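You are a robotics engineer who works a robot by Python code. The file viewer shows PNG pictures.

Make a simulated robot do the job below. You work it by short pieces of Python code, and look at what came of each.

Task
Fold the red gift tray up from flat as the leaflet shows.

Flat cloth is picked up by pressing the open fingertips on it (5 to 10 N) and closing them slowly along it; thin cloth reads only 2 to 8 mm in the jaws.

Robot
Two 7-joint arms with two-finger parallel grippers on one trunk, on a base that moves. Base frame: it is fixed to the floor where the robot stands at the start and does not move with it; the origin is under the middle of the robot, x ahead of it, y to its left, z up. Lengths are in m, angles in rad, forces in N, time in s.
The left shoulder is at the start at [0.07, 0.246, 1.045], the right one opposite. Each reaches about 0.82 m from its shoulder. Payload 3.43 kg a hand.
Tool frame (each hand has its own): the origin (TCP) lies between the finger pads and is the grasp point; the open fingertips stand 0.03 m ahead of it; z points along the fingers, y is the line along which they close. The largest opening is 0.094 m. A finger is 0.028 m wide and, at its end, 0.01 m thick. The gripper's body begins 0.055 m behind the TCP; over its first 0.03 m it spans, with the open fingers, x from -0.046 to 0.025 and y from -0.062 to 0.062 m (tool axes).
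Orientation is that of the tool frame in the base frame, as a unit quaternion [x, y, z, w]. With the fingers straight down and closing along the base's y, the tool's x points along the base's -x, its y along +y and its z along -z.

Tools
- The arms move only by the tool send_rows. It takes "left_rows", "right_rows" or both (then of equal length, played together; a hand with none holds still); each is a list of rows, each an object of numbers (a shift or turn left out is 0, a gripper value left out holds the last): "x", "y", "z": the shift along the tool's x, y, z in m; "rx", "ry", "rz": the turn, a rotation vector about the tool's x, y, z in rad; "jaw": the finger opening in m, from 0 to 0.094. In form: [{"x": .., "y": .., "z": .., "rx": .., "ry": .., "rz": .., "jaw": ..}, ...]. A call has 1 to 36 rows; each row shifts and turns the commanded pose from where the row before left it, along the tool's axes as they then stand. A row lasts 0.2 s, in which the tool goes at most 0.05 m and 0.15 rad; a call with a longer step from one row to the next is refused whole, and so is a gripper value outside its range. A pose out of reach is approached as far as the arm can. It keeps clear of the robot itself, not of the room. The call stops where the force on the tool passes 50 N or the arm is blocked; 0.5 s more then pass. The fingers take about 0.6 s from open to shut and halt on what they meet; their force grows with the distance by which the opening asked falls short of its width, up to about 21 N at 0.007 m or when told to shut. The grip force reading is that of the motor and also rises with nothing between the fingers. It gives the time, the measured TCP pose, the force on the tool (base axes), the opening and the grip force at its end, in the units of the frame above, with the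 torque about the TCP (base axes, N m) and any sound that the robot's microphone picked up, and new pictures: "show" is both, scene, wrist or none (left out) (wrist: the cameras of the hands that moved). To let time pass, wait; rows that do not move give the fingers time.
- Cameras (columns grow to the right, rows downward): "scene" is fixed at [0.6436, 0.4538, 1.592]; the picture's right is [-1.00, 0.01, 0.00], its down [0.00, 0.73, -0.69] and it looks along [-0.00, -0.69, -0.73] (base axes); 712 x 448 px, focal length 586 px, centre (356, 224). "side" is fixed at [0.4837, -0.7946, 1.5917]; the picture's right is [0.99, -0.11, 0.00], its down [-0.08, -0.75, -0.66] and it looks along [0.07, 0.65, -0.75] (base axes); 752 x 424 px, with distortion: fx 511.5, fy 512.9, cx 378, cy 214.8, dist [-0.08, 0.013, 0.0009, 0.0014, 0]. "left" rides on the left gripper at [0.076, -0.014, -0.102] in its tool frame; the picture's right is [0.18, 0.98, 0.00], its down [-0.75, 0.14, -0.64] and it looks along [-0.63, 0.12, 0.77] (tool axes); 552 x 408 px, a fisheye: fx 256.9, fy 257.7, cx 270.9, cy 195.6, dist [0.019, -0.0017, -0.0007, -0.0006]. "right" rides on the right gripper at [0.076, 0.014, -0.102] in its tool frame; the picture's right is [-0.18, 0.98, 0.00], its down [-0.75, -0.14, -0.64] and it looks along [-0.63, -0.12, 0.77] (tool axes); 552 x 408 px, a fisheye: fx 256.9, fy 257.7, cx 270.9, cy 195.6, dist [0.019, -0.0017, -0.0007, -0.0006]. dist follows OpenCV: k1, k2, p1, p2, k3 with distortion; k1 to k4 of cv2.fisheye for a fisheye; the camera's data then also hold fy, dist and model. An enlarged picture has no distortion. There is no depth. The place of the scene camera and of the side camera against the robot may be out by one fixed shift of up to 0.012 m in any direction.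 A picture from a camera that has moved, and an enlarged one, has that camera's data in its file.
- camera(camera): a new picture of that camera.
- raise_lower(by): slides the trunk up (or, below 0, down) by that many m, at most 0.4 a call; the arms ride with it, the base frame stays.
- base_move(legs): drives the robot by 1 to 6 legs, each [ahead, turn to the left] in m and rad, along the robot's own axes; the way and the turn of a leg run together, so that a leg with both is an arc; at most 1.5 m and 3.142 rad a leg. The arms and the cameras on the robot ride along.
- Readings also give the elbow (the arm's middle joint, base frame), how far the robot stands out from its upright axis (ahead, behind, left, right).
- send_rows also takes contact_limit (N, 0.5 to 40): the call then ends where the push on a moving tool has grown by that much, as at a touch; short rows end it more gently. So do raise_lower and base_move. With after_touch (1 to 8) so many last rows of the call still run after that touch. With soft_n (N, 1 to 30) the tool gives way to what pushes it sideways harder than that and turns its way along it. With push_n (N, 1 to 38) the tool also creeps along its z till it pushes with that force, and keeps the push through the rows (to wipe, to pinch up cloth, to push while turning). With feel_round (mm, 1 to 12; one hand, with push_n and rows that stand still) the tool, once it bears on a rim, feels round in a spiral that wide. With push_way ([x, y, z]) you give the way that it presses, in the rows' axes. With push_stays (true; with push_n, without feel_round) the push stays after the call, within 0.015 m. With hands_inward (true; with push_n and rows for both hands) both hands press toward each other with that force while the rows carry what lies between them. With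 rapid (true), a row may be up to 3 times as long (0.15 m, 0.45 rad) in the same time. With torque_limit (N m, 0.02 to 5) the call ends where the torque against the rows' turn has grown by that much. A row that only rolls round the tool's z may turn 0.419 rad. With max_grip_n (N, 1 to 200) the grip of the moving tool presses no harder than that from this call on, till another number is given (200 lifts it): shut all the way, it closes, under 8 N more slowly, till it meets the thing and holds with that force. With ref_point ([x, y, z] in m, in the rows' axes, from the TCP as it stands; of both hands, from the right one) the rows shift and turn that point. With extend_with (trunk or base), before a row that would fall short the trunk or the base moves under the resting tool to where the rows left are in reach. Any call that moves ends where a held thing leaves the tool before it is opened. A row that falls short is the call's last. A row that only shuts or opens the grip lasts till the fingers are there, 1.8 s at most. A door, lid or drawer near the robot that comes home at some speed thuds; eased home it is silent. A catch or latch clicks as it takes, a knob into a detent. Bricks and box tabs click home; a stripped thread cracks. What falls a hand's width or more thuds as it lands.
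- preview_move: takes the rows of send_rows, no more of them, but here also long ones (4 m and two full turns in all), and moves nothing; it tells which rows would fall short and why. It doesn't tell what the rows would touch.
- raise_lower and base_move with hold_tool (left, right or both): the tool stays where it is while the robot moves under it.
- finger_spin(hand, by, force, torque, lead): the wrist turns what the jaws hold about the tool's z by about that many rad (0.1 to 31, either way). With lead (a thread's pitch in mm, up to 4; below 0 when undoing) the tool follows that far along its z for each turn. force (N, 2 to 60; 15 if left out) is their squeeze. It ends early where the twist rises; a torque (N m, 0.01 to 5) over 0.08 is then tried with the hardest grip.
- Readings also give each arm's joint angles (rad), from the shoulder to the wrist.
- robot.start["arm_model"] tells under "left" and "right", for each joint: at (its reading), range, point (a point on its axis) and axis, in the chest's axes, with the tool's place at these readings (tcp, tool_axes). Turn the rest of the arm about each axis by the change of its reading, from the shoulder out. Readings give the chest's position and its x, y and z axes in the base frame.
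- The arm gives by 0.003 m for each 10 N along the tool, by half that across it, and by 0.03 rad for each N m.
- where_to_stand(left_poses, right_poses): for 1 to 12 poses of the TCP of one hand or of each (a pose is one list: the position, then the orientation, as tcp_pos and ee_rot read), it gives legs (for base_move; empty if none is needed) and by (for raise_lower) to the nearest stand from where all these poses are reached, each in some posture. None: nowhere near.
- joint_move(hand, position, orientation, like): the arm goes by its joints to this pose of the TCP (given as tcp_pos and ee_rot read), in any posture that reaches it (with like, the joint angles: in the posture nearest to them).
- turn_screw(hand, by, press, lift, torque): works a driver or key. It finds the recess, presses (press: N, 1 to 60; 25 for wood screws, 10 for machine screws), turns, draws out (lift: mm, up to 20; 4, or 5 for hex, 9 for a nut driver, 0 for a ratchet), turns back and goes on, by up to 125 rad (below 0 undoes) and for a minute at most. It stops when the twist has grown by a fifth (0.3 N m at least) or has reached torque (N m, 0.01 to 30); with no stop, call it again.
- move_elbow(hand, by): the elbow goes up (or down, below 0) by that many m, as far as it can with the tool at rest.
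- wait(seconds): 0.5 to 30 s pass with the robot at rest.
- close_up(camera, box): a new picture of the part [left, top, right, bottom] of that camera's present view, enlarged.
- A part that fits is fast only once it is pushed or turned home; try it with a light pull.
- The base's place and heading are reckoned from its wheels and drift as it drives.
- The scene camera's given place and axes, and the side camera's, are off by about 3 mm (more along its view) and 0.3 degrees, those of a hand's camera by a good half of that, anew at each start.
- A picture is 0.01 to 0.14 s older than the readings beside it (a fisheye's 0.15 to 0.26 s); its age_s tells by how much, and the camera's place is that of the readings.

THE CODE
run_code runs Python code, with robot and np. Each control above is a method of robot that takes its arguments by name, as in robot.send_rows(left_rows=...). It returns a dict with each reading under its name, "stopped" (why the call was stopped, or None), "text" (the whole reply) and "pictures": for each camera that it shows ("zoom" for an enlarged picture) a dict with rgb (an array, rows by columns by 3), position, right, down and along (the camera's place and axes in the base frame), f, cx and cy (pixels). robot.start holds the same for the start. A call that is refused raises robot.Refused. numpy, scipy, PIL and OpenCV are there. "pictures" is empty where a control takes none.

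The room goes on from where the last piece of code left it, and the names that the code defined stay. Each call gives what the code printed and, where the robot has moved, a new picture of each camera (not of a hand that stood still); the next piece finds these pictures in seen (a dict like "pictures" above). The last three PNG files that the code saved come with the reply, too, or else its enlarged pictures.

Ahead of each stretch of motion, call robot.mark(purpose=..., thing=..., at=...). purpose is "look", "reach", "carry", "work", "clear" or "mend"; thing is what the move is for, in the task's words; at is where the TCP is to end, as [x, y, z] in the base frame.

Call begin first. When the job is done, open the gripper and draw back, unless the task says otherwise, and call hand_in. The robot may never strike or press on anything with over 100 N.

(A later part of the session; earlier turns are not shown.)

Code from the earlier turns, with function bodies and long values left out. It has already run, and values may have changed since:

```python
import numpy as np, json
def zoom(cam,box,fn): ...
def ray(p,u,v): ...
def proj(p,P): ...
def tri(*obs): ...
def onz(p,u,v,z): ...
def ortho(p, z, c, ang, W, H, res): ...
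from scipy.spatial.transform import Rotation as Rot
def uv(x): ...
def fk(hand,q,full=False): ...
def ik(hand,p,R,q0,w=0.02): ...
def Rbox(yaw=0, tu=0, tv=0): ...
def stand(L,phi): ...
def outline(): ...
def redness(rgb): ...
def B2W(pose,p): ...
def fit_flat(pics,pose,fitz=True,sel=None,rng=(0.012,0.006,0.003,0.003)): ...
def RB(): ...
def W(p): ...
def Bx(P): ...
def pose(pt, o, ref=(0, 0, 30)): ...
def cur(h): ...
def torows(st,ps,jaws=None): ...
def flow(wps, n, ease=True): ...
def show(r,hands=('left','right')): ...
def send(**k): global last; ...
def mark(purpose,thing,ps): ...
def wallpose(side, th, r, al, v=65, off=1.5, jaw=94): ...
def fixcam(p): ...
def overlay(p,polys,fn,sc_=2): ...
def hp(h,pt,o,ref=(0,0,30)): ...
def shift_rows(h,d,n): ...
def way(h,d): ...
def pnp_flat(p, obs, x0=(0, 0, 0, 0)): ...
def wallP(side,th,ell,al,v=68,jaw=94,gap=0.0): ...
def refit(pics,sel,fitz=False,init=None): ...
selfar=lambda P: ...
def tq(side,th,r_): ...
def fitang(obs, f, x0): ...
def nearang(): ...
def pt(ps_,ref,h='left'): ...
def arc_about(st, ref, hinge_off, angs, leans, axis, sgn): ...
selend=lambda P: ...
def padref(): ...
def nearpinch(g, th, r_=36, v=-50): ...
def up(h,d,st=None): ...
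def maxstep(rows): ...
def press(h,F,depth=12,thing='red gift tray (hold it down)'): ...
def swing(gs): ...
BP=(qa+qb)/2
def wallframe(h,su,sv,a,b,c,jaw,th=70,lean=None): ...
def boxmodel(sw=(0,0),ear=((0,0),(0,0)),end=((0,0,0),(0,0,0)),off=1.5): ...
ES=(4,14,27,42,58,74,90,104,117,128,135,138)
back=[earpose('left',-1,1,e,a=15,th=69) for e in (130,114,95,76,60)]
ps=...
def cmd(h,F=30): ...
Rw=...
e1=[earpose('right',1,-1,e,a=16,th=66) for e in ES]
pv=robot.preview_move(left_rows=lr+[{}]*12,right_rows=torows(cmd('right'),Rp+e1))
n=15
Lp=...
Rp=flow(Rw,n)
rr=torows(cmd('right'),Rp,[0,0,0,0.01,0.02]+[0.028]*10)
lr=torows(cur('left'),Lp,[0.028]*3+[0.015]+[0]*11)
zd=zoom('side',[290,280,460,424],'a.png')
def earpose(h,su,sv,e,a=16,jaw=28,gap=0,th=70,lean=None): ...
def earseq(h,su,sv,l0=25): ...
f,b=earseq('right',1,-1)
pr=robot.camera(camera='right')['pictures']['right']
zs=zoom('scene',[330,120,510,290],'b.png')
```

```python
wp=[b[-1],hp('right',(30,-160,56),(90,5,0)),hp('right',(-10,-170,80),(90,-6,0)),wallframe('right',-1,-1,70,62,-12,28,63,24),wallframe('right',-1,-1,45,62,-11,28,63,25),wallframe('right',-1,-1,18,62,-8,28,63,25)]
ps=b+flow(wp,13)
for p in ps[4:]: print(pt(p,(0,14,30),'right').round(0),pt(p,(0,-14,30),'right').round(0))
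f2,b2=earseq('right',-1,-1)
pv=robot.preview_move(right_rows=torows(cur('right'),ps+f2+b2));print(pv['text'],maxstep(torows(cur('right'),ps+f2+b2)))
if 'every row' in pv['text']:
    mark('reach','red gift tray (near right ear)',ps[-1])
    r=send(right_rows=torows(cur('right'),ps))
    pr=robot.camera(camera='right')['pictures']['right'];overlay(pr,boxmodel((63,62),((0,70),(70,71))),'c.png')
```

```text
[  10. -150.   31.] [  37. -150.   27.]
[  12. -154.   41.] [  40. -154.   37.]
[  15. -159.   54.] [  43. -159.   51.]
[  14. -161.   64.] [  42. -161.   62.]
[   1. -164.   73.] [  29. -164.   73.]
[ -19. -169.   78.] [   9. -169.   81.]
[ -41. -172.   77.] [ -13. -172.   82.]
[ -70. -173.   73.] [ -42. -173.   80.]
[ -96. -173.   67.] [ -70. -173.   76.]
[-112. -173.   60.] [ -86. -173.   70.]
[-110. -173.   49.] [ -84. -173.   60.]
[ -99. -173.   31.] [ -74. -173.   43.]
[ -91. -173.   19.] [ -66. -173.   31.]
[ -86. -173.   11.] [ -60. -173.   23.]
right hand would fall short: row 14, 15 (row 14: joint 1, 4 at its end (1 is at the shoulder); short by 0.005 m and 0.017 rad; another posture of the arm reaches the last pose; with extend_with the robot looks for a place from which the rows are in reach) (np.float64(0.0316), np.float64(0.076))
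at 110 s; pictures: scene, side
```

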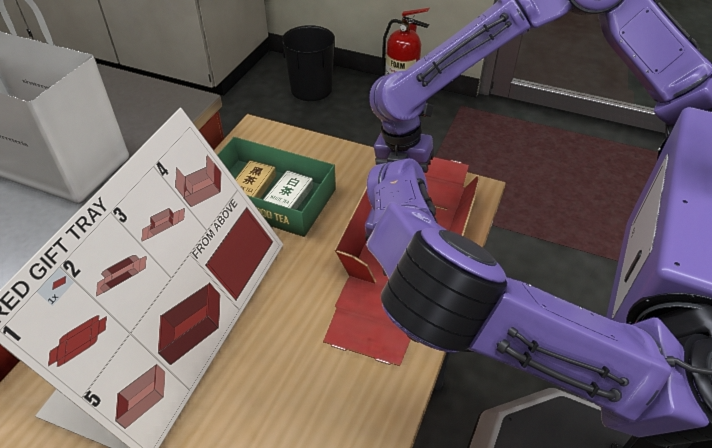

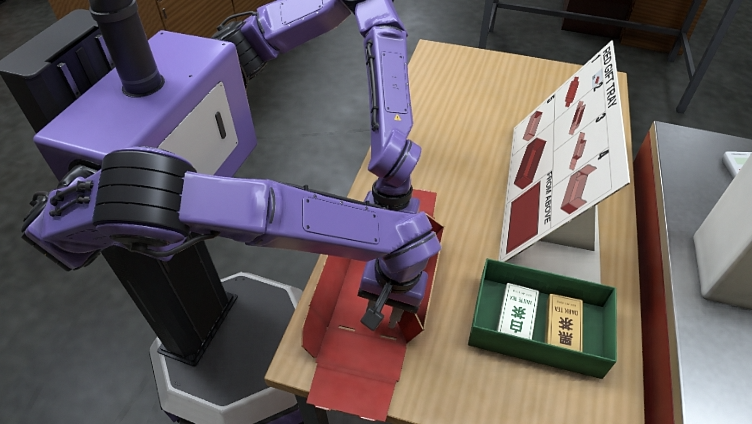

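```python
wp=[b[-1],hp('right',(30,-160,56),(90,5,0)),hp('right',(-10,-170,80),(90,-3,0)),wallframe('right',-1,-1,68,62,-12,28,63,12),wallframe('right',-1,-1,45,62,-12,28,63,16),wallframe('right',-1,-1,19,62,-10,28,63,21)]
ps=b+flow(wp,12)
f2,b2=earseq('right',-1,-1,21)
pv=robot.preview_move(right_rows=torows(cur('right'),ps+f2+b2));print(pv['text'],maxstep(torows(cur('right'),ps+f2+b2)))
if 'every row' in pv['text']:
    mark('reach','red gift tray (near right ear)',ps[-1])
    r=send(right_rows=torows(cur('right'),ps))
    pr=robot.camera(camera='right')['pictures']['right'];overlay(pr,boxmodel((63,62),((0,70),(70,71))),'c.png')
```

```text
every row is in reach (np.float64(0.0315), np.float64(0.06))
t 114.0 stopped: None
left tcp [-1.5 57.9 38. ] tip [-1.3 51.8  8.6] z [ 0.008 -0.204 -0.979] y [1.    0.004 0.007] F [-0.6  2.3 26.6] jaw 0.0003 g 16.6
right tcp [ -85.6 -171.6   49.3] tip [ -74.9 -171.6   21.3] z [ 0.357 -0.001 -0.934] y [-0.934  0.003 -0.357] F [-1.1 -0.4  0.6] jaw 0.0283 g 0.1
["right joints allow a turn about the tool's z of: [5.76, -2.967]"]
at 114 s; pictures: scene, right, side, c.png
```

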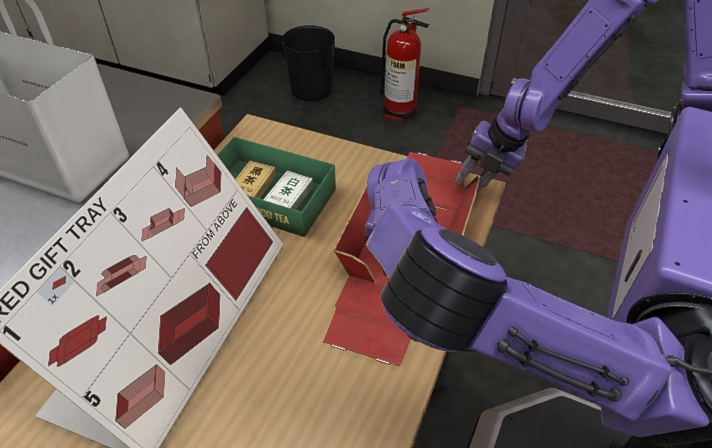

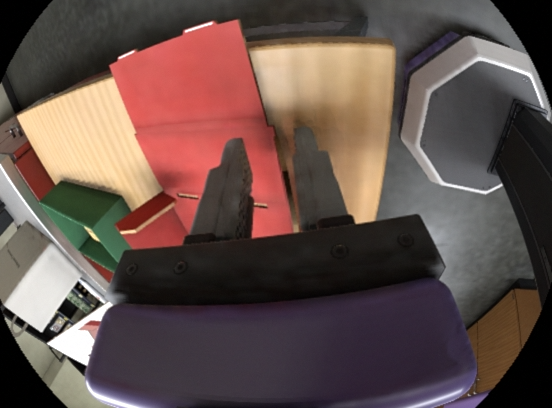

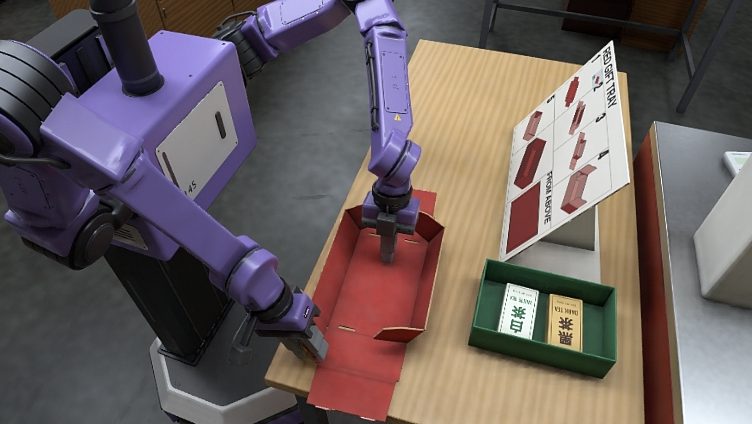

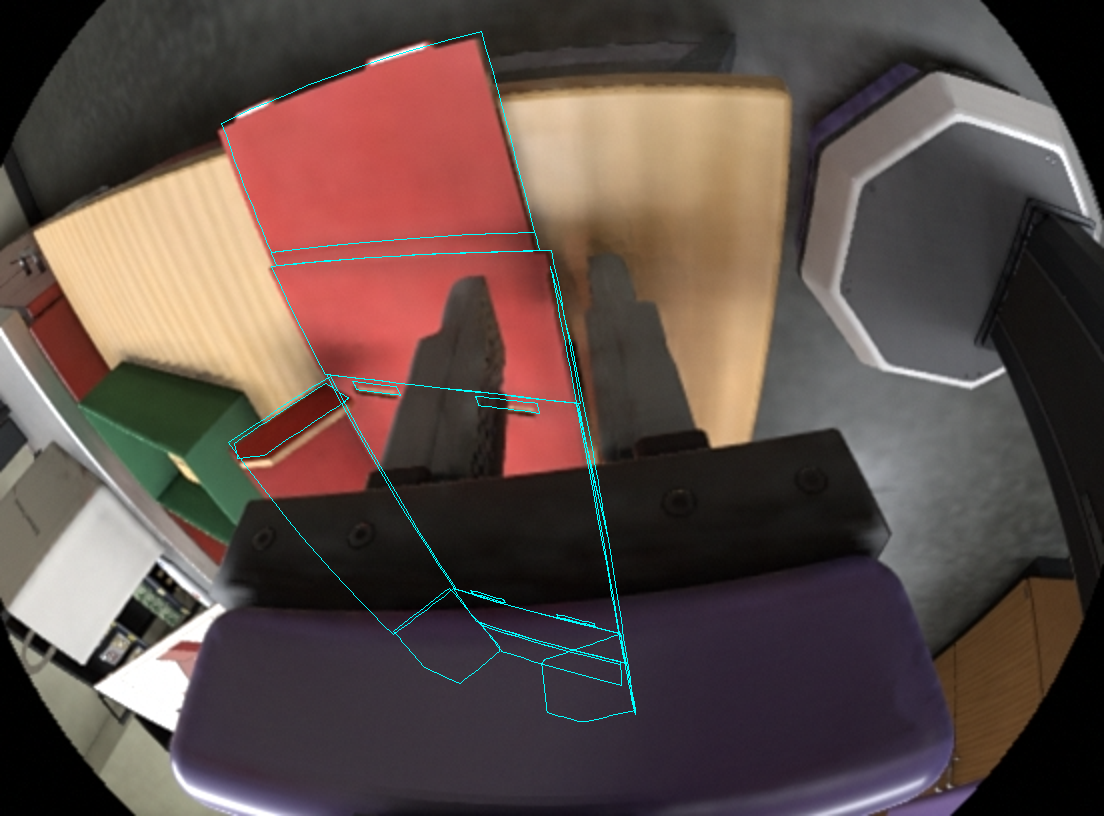

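```python
mark('work','red gift tray (fold near right ear in)',f2[-1])
r=send(right_rows=torows(cur('right'),f2)+[{}])
zd=zoom('side',[290,300,440,424],'a.png')
for px in((20,300),): pass
zt=zoom('side',[260,370,430,424],'b.png')
def endstick(h,sv,th,ell,al,u=0,gap=0):
    t=np.radians(th);a=np.radians(al);d=np.array([np.cos(t),np.sin(t)]);n=np.array([np.sin(t),-np.cos(t)])
    E=137.4*d+1.5*n+np.array([0,-1.5])
    P=E+ell*np.array([-np.sin(a),-np.cos(a)])+gap*np.array([np.cos(a),-np.sin(a)]) if th+al<=90 else E-ell*d+gap*n
    return hp(h,(u,sv*(113.6+P[0]),P[1]),(90 if sv<0 else -90,0,sv*al),(-14,0,30))
print([Bx(onz(fixcam(pr),*np.array(px)/2,BP[3]-0.0075+0.003)).round(1) for px in((510,97),(780,88),(218,155))])
ps=b2+flow([b2[-1],hp('right',(-18,-200,34),(90,-5,-14)),hp('right',(-4,-262,18),(90,0,-30),(-14,0,30)),hp('right',(0,-260,-6),(90,0,-35),(-14,0,30)),endstick('right',-1,0,14,35,gap=3)],11)
for p in ps[4:]: print(pt(p,(-14,0,30),'right').round(0),pt(p,(14,0,30),'right').round(0))
lift=[endstick('right',-1,t,l,a) for t,l,a in((2,14,35),(7,14,35),(14,14,35),(22,14,35),(31,14,35),(41,14,35),(51,14,34),(61,14,31),(71,14,27),(80,14,23),(87,14,20),(91,14,18))]
pv=robot.preview_move(right_rows=torows(cur('right'),ps+lift));print(pv['text'],maxstep(torows(cur('right'),ps+lift)))
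```

```text
t 116.9 stopped: None
left tcp [-1.5 57.9 38. ] tip [-1.3 51.8  8.6] z [ 0.007 -0.206 -0.979] y [1.    0.005 0.006] F [-1.3  0.5 26.5] jaw 0.0003 g 16.2
right tcp [-17.6 -88.1  60.5] tip [-12.8 -88.   30.9] z [ 0.161  0.005 -0.987] y [-0.987 -0.008 -0.161] F [-0.   0.1  0.1] jaw 0.0282 g 0.1
["right joints allow a turn about the tool's z of: [2.618, -2.967]"]
[array([ -66.1, -229.6,   -4.5]), array([-142. , -227.4,   -4.5]), array([  82.2, -237.9,   -4.5])]
[ -23. -136.   29.] [ -23. -164.   29.]
[ -23. -142.   31.] [ -23. -170.   30.]
[ -22. -151.   33.] [ -22. -179.   31.]
[ -21. -164.   35.] [ -21. -191.   31.]
[ -19. -179.   37.] [ -19. -207.   31.]
[ -16. -199.   37.] [ -16. -226.   29.]
[ -11. -227.   34.] [ -11. -253.   24.]
[  -6. -251.   27.] [  -6. -277.   15.]
[  -4. -262.   19.] [  -4. -286.    5.]
[  -2. -261.    2.] [  -2. -284.  -13.]
[   1. -257.  -11.] [   1. -280.  -27.]
[  -0. -245.  -16.] [  -0. -268.  -32.]
every row is in reach (np.float64(0.0307), np.float64(0.083))
at 117 s; pictures: scene, right, side, a.png, b.png
```

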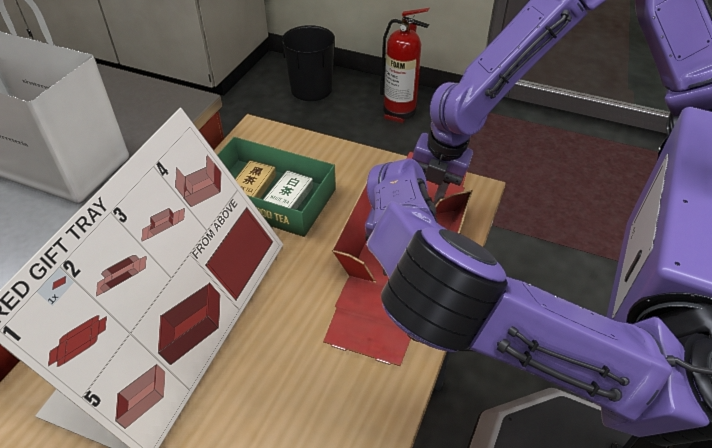

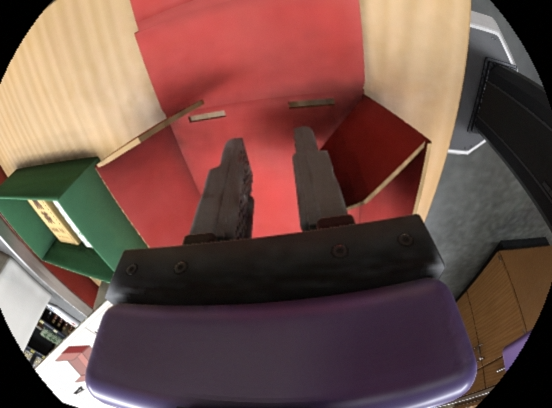

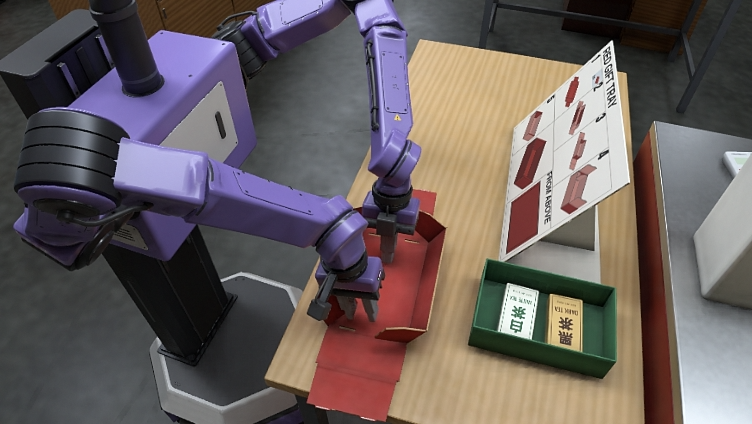

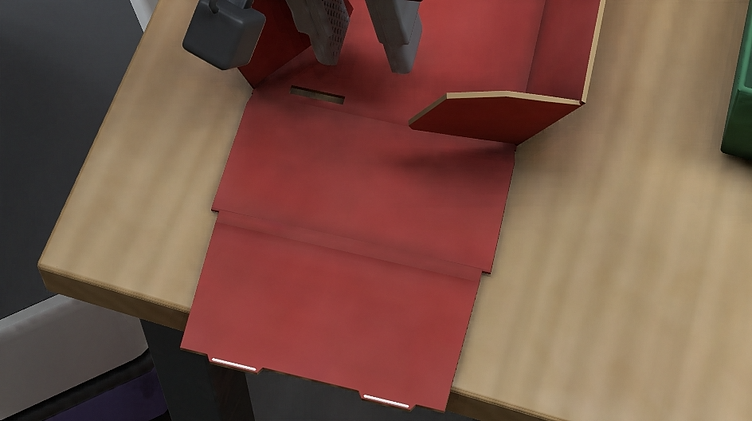

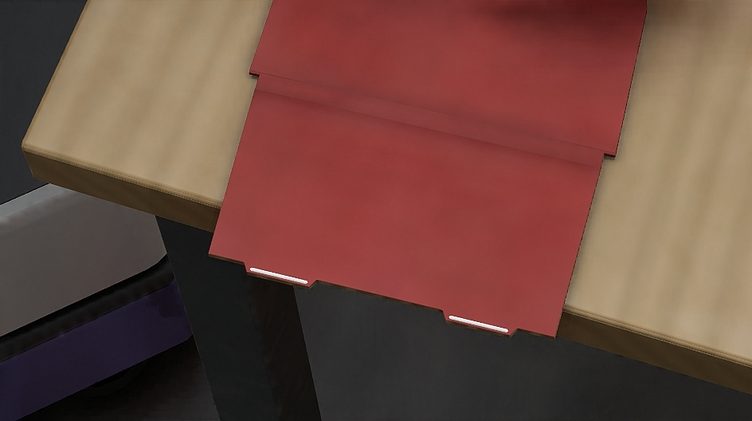

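```python
mark('reach','red gift tray (right end wall)',ps[-1])
r=send(right_rows=torows(cur('right'),ps,[0.028]*8+[0.014]+[0]*7))
zt=zoom('side',[270,300,440,424],'b.png');overlay(zt,boxmodel((63,62),((72,70),(75,71))),'b.png')
mark('work','red gift tray (raise right end wall)',lift[6])
r=send(right_rows=torows(cur('right'),lift[:7]))
zt=zoom('side',[270,280,440,424],'a.png');overlay(zt,boxmodel((63,62),((72,70),(75,71)),((48,3,3),(0,0,0))),'a.png')
```

```text
t 120.7 stopped: None
left tcp [-1.5 57.8 38. ] tip [-1.2 51.7  8.6] z [ 0.008 -0.204 -0.979] y [1.    0.005 0.007] F [-0.1  2.1 24.4] jaw 0.0003 g 16.3
right tcp [   1.3 -271.9    7.6] tip [   1.3 -254.7  -17. ] z [-0.002  0.57  -0.822] y [-1.     0.002  0.003] F [ 0.3 -0.1 -0.5] jaw 0.0001 g 15.9
["right joints allow a turn about the tool's z of: [5.061, -1.92]"]
t 122.7 stopped: None
left tcp [-1.5 57.8 38. ] tip [-1.3 51.7  8.6] z [ 0.005 -0.205 -0.979] y [1.    0.002 0.005] F [-0.2  2.4 23.9] jaw 0.0003 g 16.5
right tcp [   1.  -221.5  114.6] tip [   1.  -204.7   89.7] z [ 0.     0.56  -0.828] y [-1.     0.003  0.002] F [-0.5 -1.2 -0.1] jaw 0.0001 g 16.1
["right joints allow a turn about the tool's z of: [4.887, -2.269]"]
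at 123 s; pictures: scene, right, side, b.png, a.png
```

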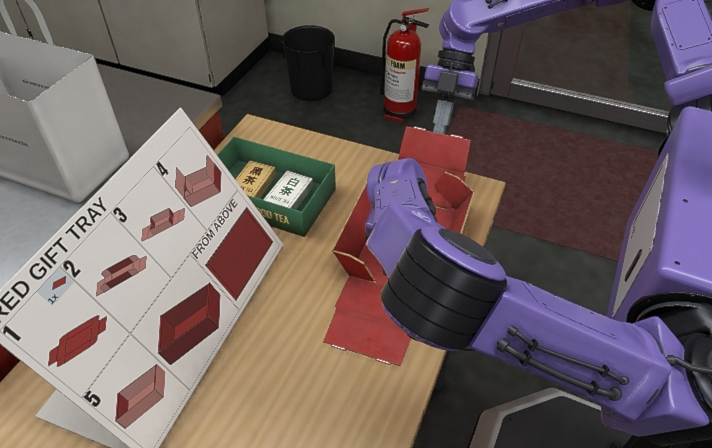

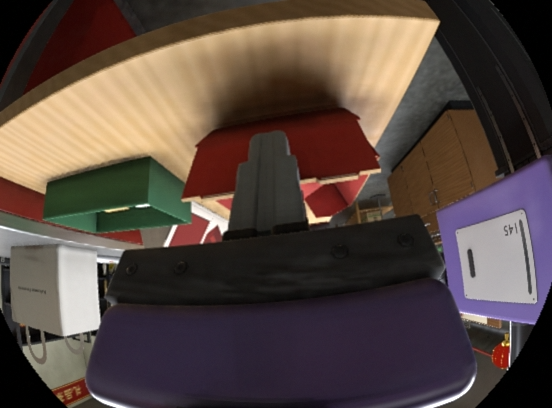

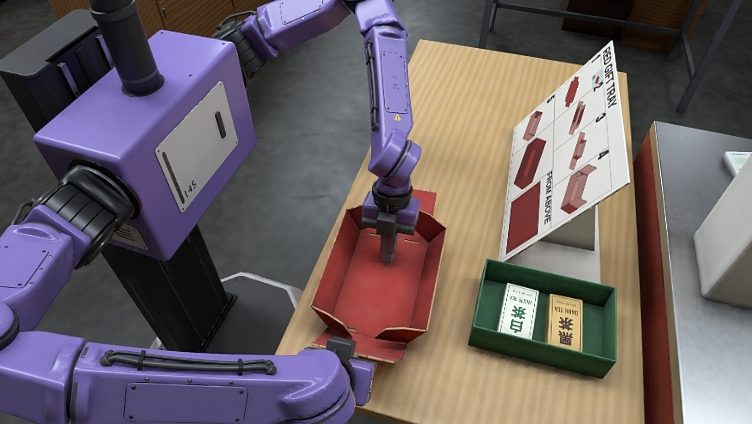

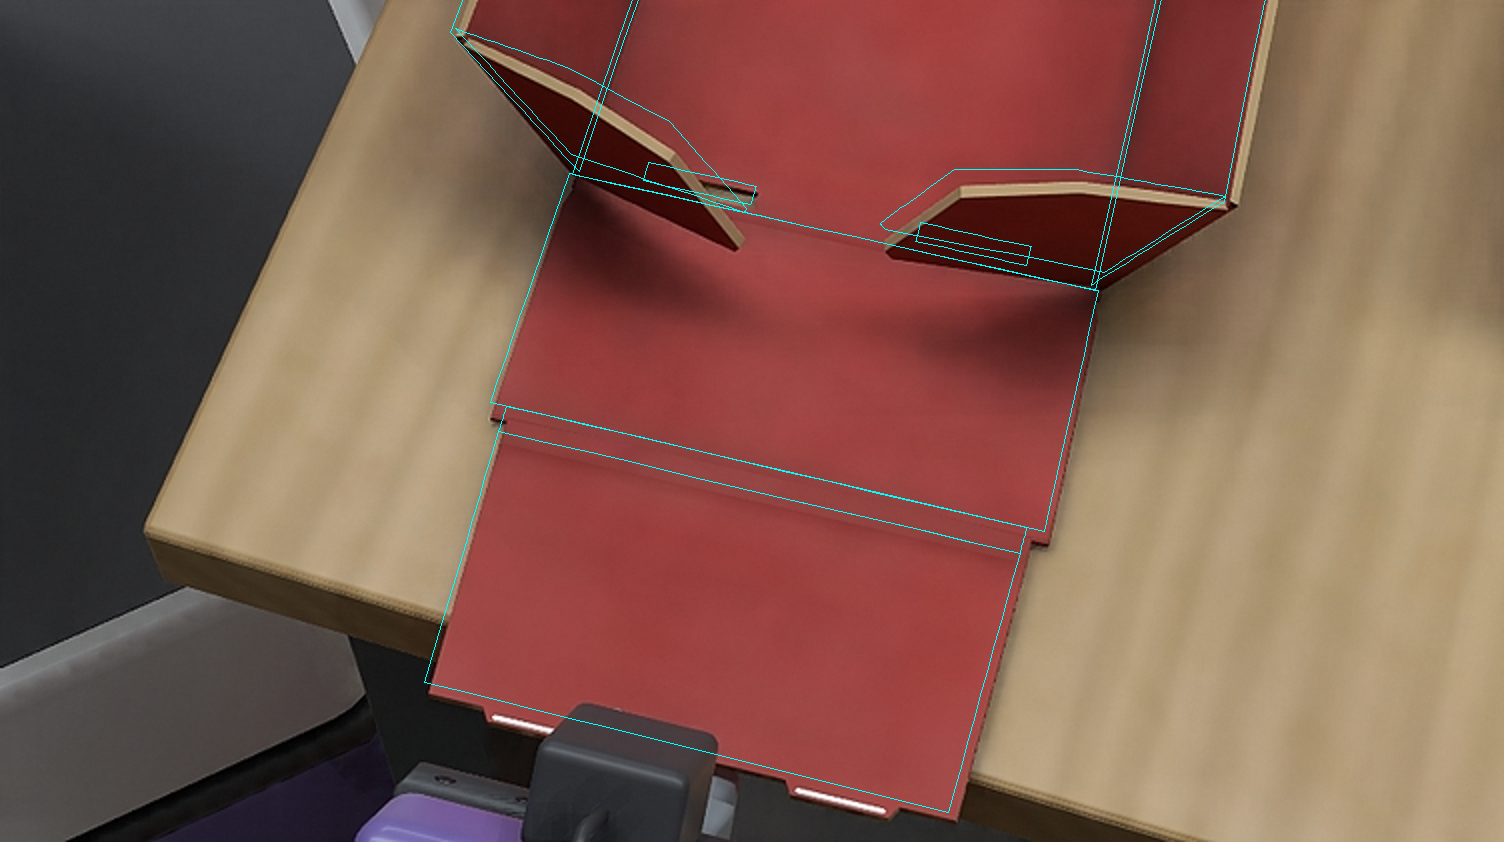

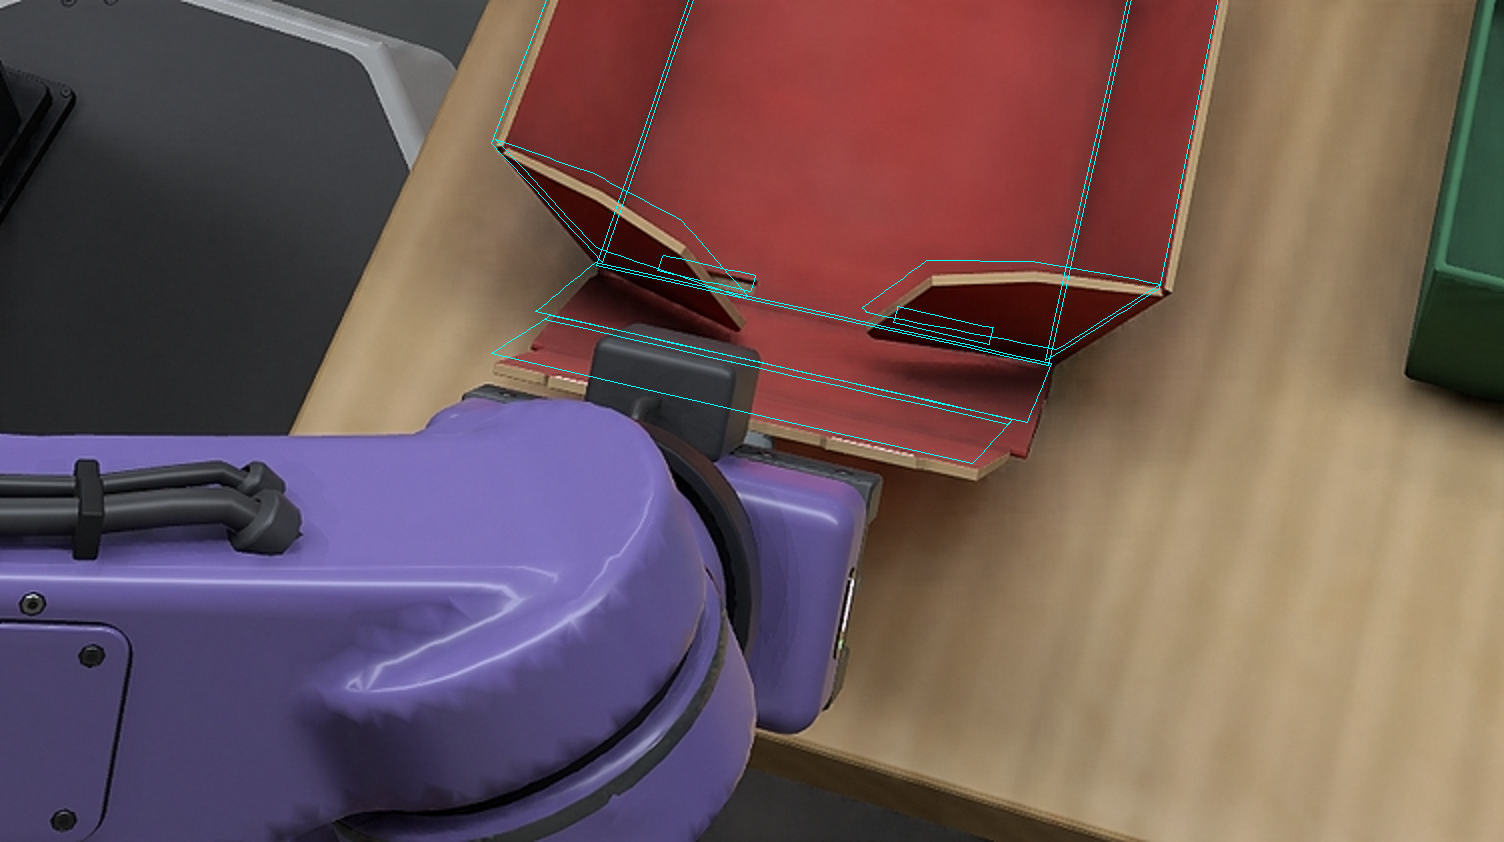

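```python
ps=[endstick('right',-1,t,l,a) for t,l,a in((59,15,32),(68,16,28),(77,17,24),(86,18,20),(93,18,17),(97,18,15))]
mark('work','red gift tray (raise right end wall)',ps[-1])
r=send(right_rows=torows(cur('right'),ps)+[{}]*2)
zt=zoom('side',[280,250,450,400],'a.png');overlay(zt,boxmodel((63,62),((88,70),(88,71)),((87,10,10),(0,0,0))),'a.png')
zs=zoom('scene',[350,100,510,260],'b.png');overlay(zs,boxmodel((63,62),((88,70),(88,71)),((87,10,10),(0,0,0))),'b.png')
```

```text
t 124.6 stopped: None
left tcp [-1.5 57.8 38. ] tip [-1.2 51.7  8.6] z [ 0.008 -0.204 -0.979] y [1.    0.004 0.007] F [-1.   1.8 23.5] jaw 0.0003 g 15.9
right tcp [  -0.5 -118.3  149.2] tip [  -0.4 -110.5  120.2] z [ 0.002  0.26  -0.966] y [-1.    -0.001 -0.003] F [ 0.4 -2.8  0.2] jaw 0.0001 g 15.3
["right joints allow a turn about the tool's z of: [4.189, -3.491]"]
at 125 s; pictures: scene, right, side, a.png, b.png
```

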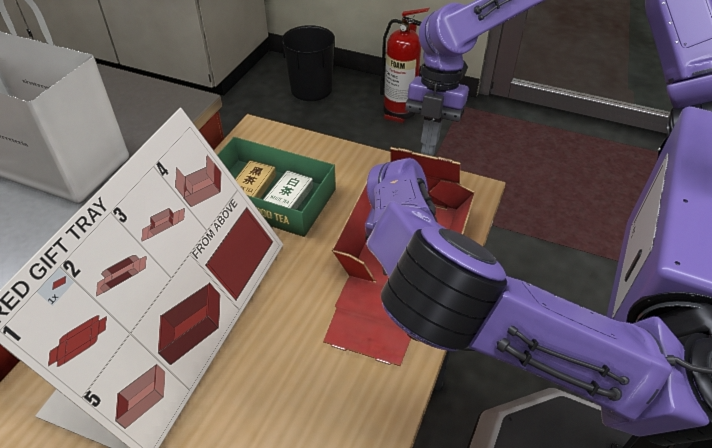

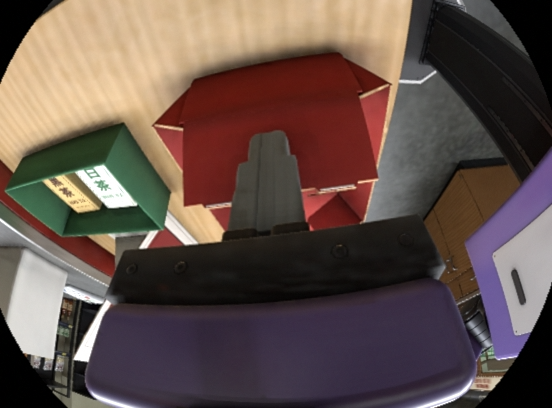

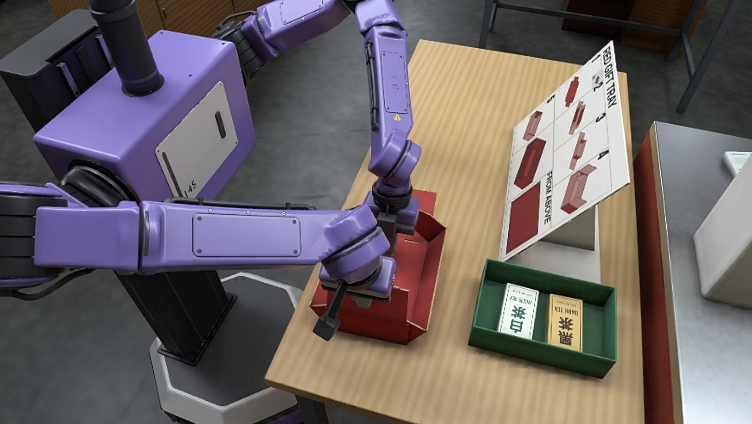

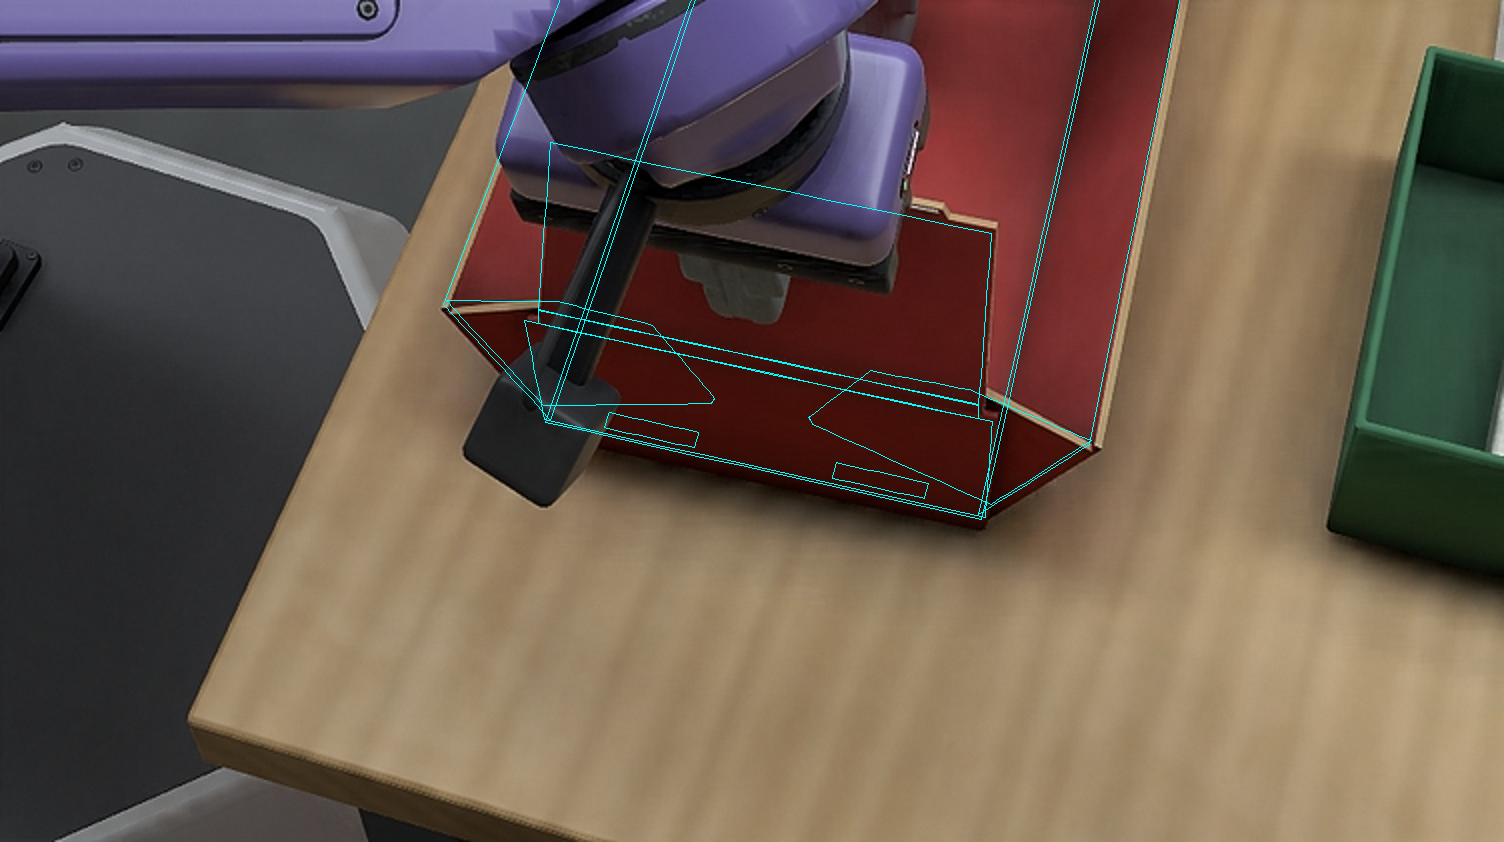

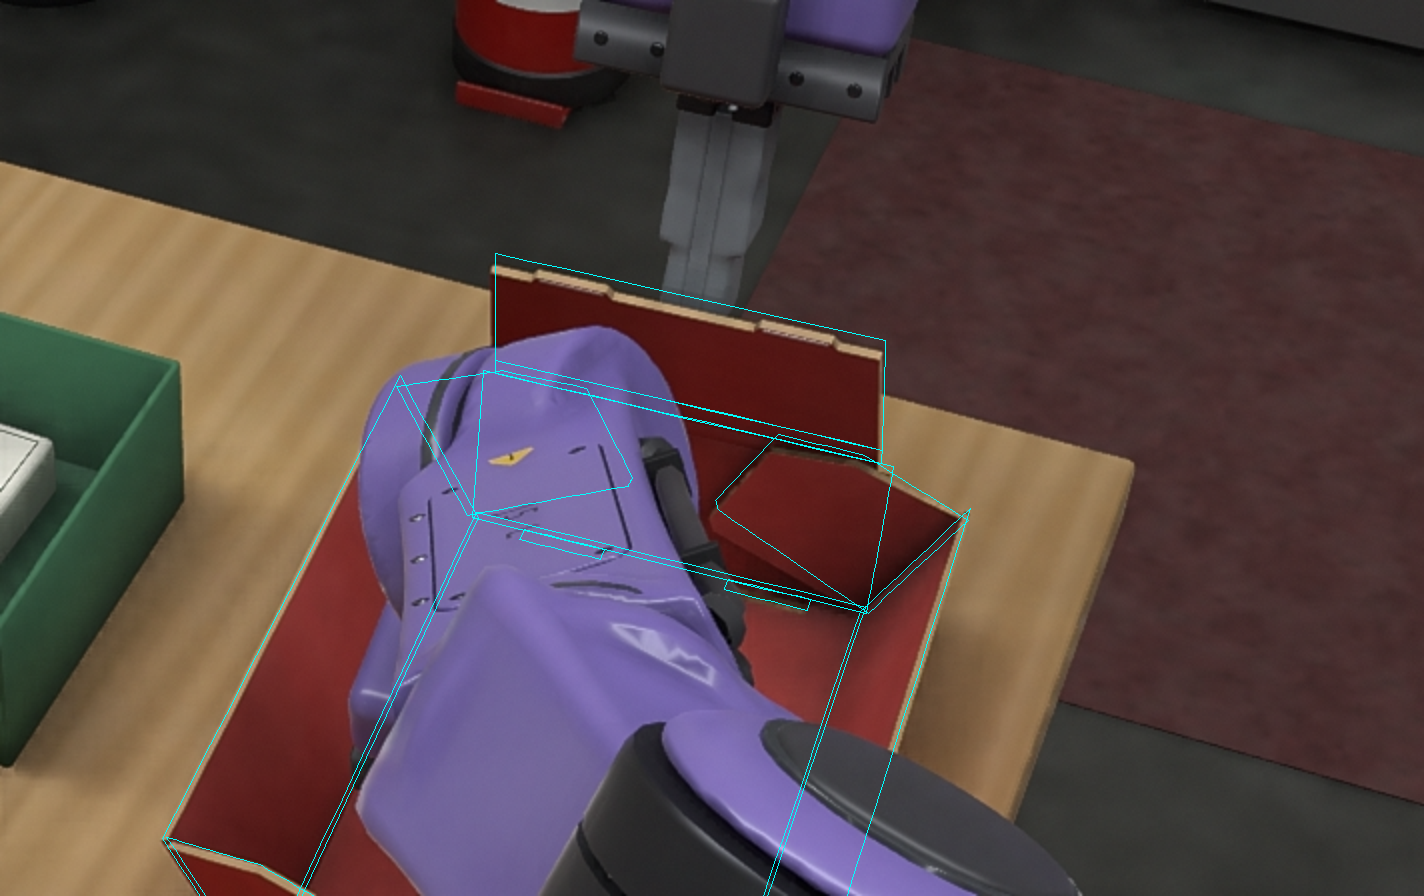

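```python
def npinch(th,r_=40,v=-52,lean=None):
    t=np.radians(th);P=np.array([-70.5,-1.5])+r_*np.array([-np.cos(t),np.sin(t)])
    return hp('right',(P[0],v,P[1]),(90,(th-90) if lean is None else lean,0))
b=[endstick('right',-1,t,l,a) for t,l,a in((92,17,15),(82,16,15),(70,14,15),(58,11,15),(48,7,14),(41,3,13))]
for p in b: print(pt(p,(-14,0,30),'right').round(0))
```

```text
[  -0. -111.  119.]
[   0. -132.  119.]
[  -0. -158.  114.]
[   0. -185.  104.]
[  -0. -205.   93.]
[   0. -218.   85.]
at 125 s; pictures: none, as the robot has not moved
```

```python
RF=(-14,0,30)
ps=b+flow([b[-1],hp('right',(-4,-229,98),(90,0,-11),RF),hp('right',(-20,-205,116),(90,-3,-8),RF),hp('right',(-70,-110,104),(90,-10,-3)),npinch(63,80,lean=-16)],11)
for p in ps[5:]: print(pt(p,RF,'right').round(0),pt(p,(14,0,30),'right').round(0))
fin=flow([ps[-1],npinch(66,42,lean=-18)],4)
pv=robot.preview_move(right_rows=torows(cur('right'),ps+fin+[npinch(72),npinch(90)]));print(pv['text'],maxstep(torows(cur('right'),ps)))
if 'every row' in pv['text']:
    mark('reach','red gift tray (near side wall)',ps[-1])
    r=send(right_rows=torows(cur('right'),ps,[0]*11+[0.02]+[0.036]*5))
    pr=robot.camera(camera='right')['pictures']['right'];overlay(pr,boxmodel((63,62),((68,70),(68,71)),((41,0,0),(0,0,0))),'c.png')
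    zt=zoom('side',[270,170,480,424],'a.png');overlay(zt,boxmodel((63,62),((68,70),(68,71)),((41,0,0),(0,0,0))),'a.png')
```

```text
[   0. -218.   85.] [  -0. -245.   78.]
[  -2. -227.   94.] [  -2. -255.   88.]
[  -9. -225.  107.] [  -9. -252.  102.]
[ -20. -204.  116.] [ -20. -232.  112.]
[ -32. -181.  115.] [ -32. -209.  112.]
[ -44. -154.  113.] [ -44. -182.  110.]
[ -56. -125.  109.] [ -56. -153.  107.]
[-69. -99. 105.] [ -69. -127.  104.]
[-81. -77.  98.] [ -81. -105.   97.]
[-92. -59.  87.] [-92. -87.  87.]
[-101.  -46.   77.] [-101.  -74.   77.]
[-107.  -38.   70.] [-107.  -66.   70.]
every row is in reach (np.float64(0.0322), np.float64(0.049))
t 128.6 stopped: None
left tcp [-1.5 57.8 38. ] tip [-1.3 51.7  8.6] z [ 0.007 -0.206 -0.979] y [1.    0.002 0.006] F [-0.2  2.  24.2] jaw 0.0003 g 16.6
right tcp [-112.   -49.9  103.8] tip [-103.8  -49.9   74.9] z [ 0.274  0.001 -0.962] y [-0.962  0.003 -0.274] F [-0.1 -0.5 -0.5] jaw 0.0359 g 0.1
["right joints allow a turn about the tool's z of: [3.316, -3.491]"]
at 129 s; pictures: scene, right, side, c.png, a.png
```

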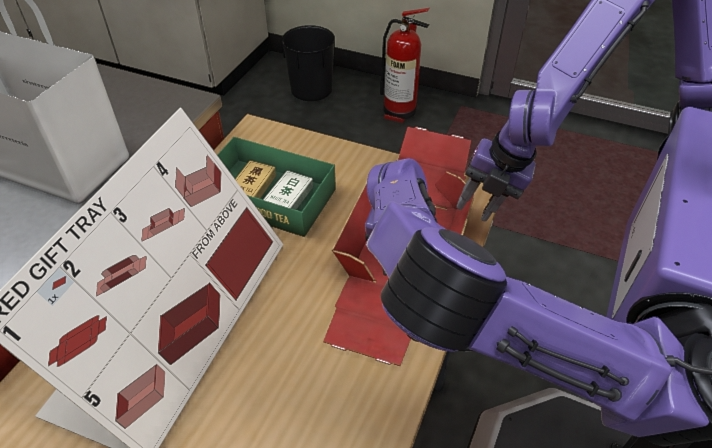

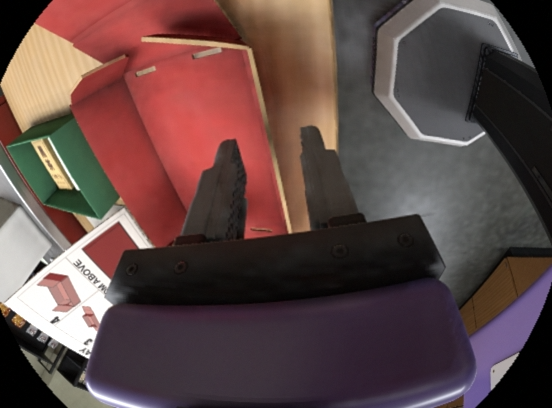

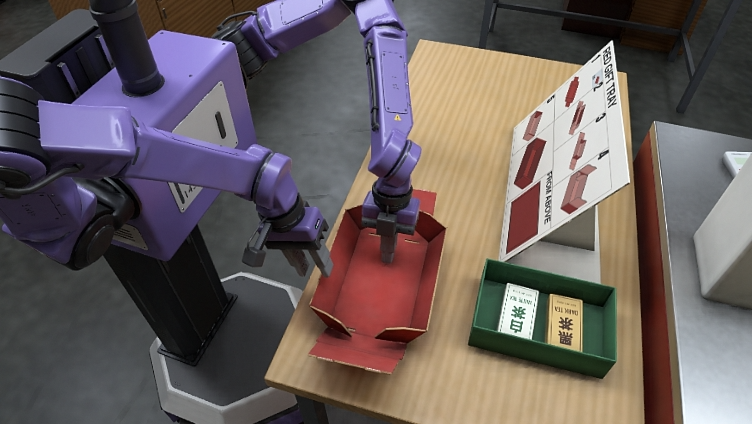

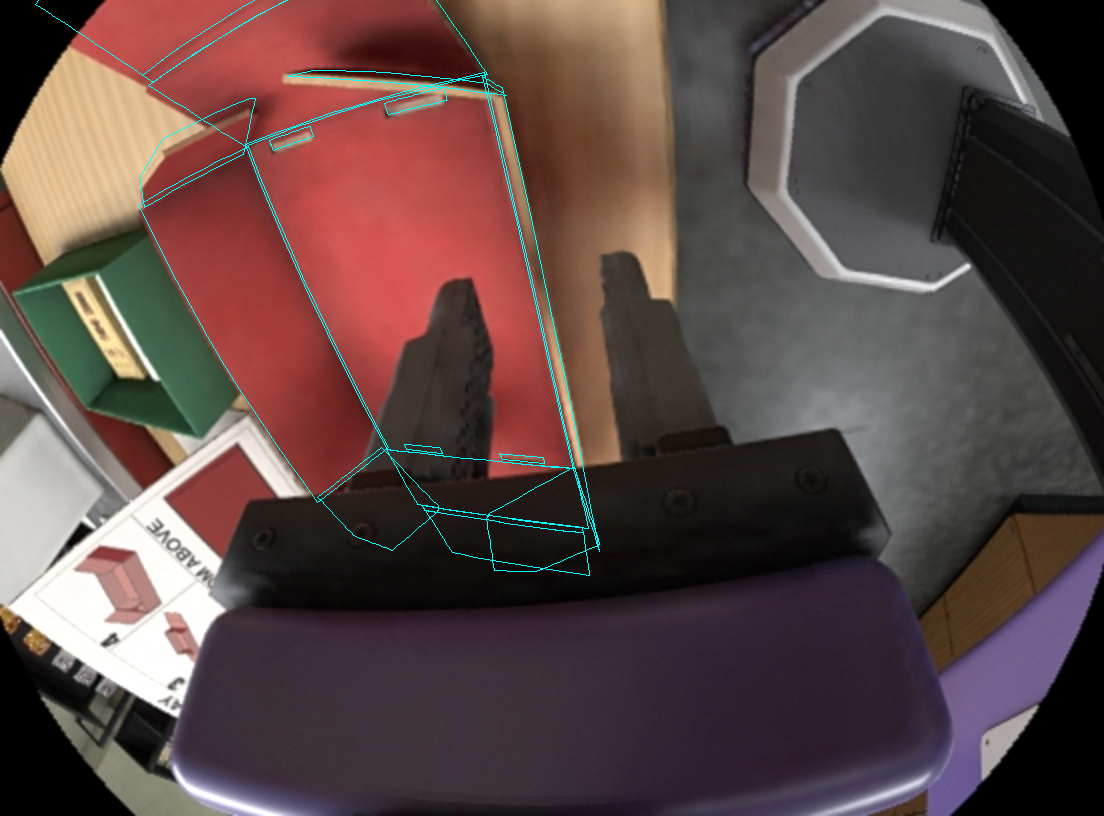

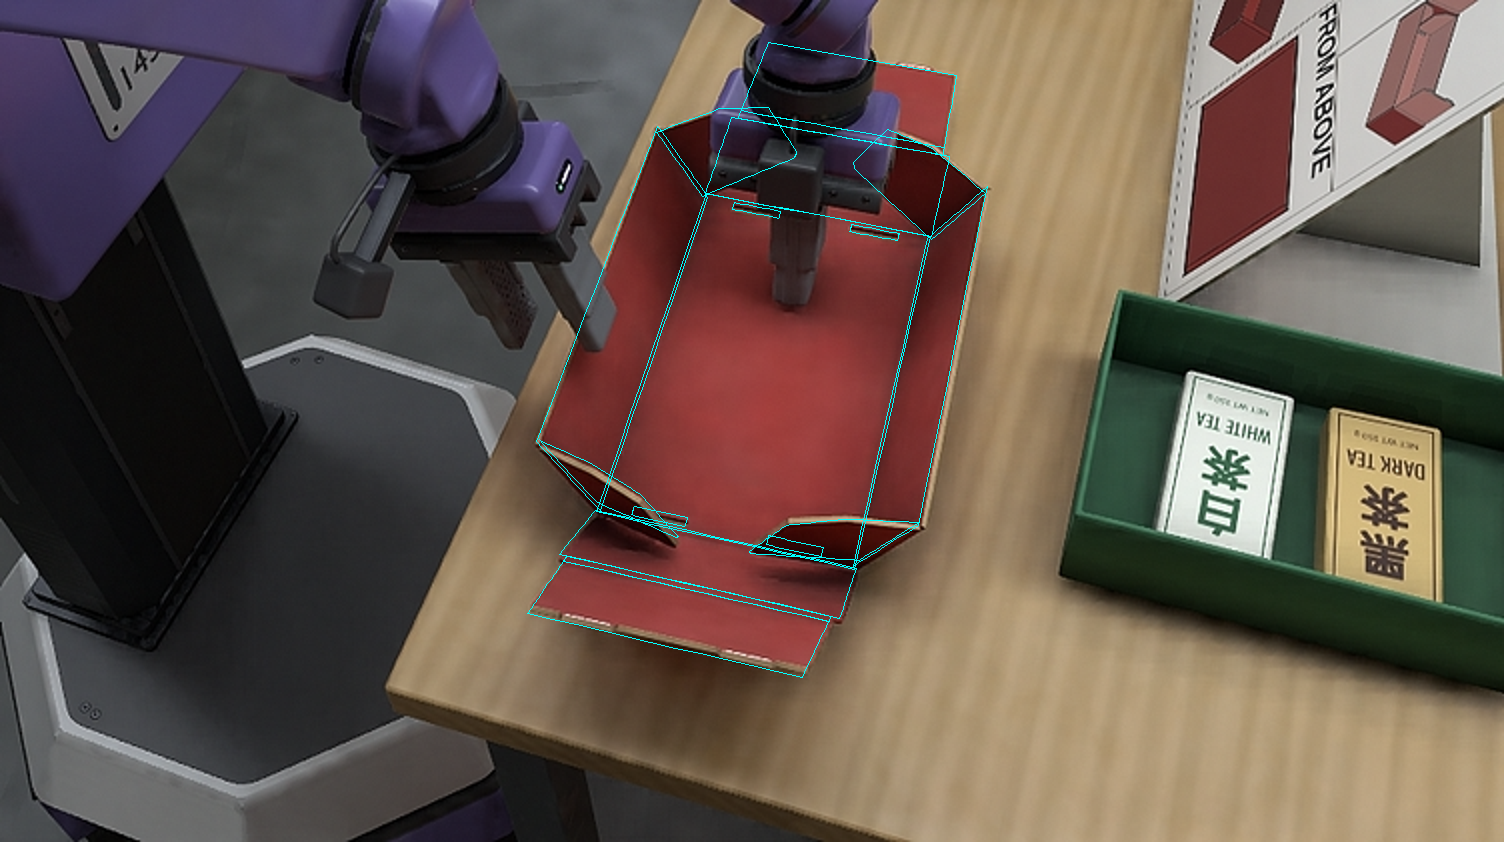

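```python
ps=flow([cur('right'),npinch(65,52,lean=-18),npinch(72,41)],5)
mark('reach','red gift tray (near side wall)',ps[-1])
r=send(right_rows=torows(cur('right'),ps,[0.036,0.032,0.026,0.018,0.01])+[{'jaw':0.0}])
def rot_about(st,P,axis,deg,d=(0,0,0)):
    Q=Rot.from_rotvec(RB()@np.array(axis,float)*np.radians(deg)).as_matrix();H=W(P)
    return (H+Q@(st[0]-H)+RB()@np.array(d,float)/1000,Q@st[1])
def endfing(h,sv,P,al,jaw,feat='back',u=0):
    # P=(s,z) of the inner finger's tip corner (back or pad); yaw 0, lean al outward
    y=-sv*(jaw/2+(9.5 if feat=='back' else 0))
    return hp(h,(u,sv*(113.6+P[0]),P[1]),(0,0,sv*al),(0,y,30))
def raiseP(th,ell,al,gap=0):
    t=np.radians(th);a=np.radians(al);d=np.array([np.cos(t),np.sin(t)]);n=np.array([np.sin(t),-np.cos(t)])
    E=137.4*d+1.5*n+np.array([0,-1.5])
    return E+ell*np.array([-np.sin(a),-np.cos(a)])+gap*np.array([np.cos(a),-np.sin(a)]) if th+al<=90 else E-ell*d+gap*n
def foldP(phi,r_):
    # outer face point of the inner wall, rim taking half of the first turn
    f=np.radians(phi);g=np.radians(min(phi*0.6,90));H2=np.array([-6.8*np.sin(g),64.7+6.8*np.cos(g)])
    return H2+r_*np.array([-np.sin(f),np.cos(f)])+1.5*np.array([np.cos(f),np.sin(f)])
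Lk=[hp('left',(0,60,60),(-80,0,12)),hp('left',(0,150,100),(-45,0,20)),endfing('left',1,(160,30),35,0),endfing('left',1,(130,12),35,0),endfing('left',1,raiseP(30,14,35),35,0),endfing('left',1,raiseP(60,15,30),30,0),endfing('left',1,raiseP(95,18,20),20,50),endfing('left',1,foldP(45,46),20,55),endfing('left',1,foldP(90,42),18,55,'pad'),endfing('left',1,foldP(130,42),8,42,'pad'),endfing('left',1,foldP(180,42),-7,15,'pad')]
Rk=[npinch(72,41)]*6+[npinch(90,41)]*5
print(robot.preview_move(left_rows=torows(cur('left'),Lk),right_rows=torows(cur('right'),Rk))['text'])
```

```text
t 130.5 stopped: None
left tcp [-1.5 57.8 38. ] tip [-1.3 51.7  8.6] z [ 0.007 -0.206 -0.979] y [1.    0.002 0.006] F [ 0.5  2.1 23.7] jaw 0.0003 g 16.6
right tcp [-91.8 -48.5  71.8] tip [-82.5 -48.5  43.3] z [ 0.308 -0.002 -0.951] y [-0.951 -0.007 -0.308] F [-1.5  1.2 -0.3] jaw 0.0024 g 20.3
["right joints allow a turn about the tool's z of: [3.84, -3.316]"]
every row is in reach
at 131 s; pictures: scene, right, side
```

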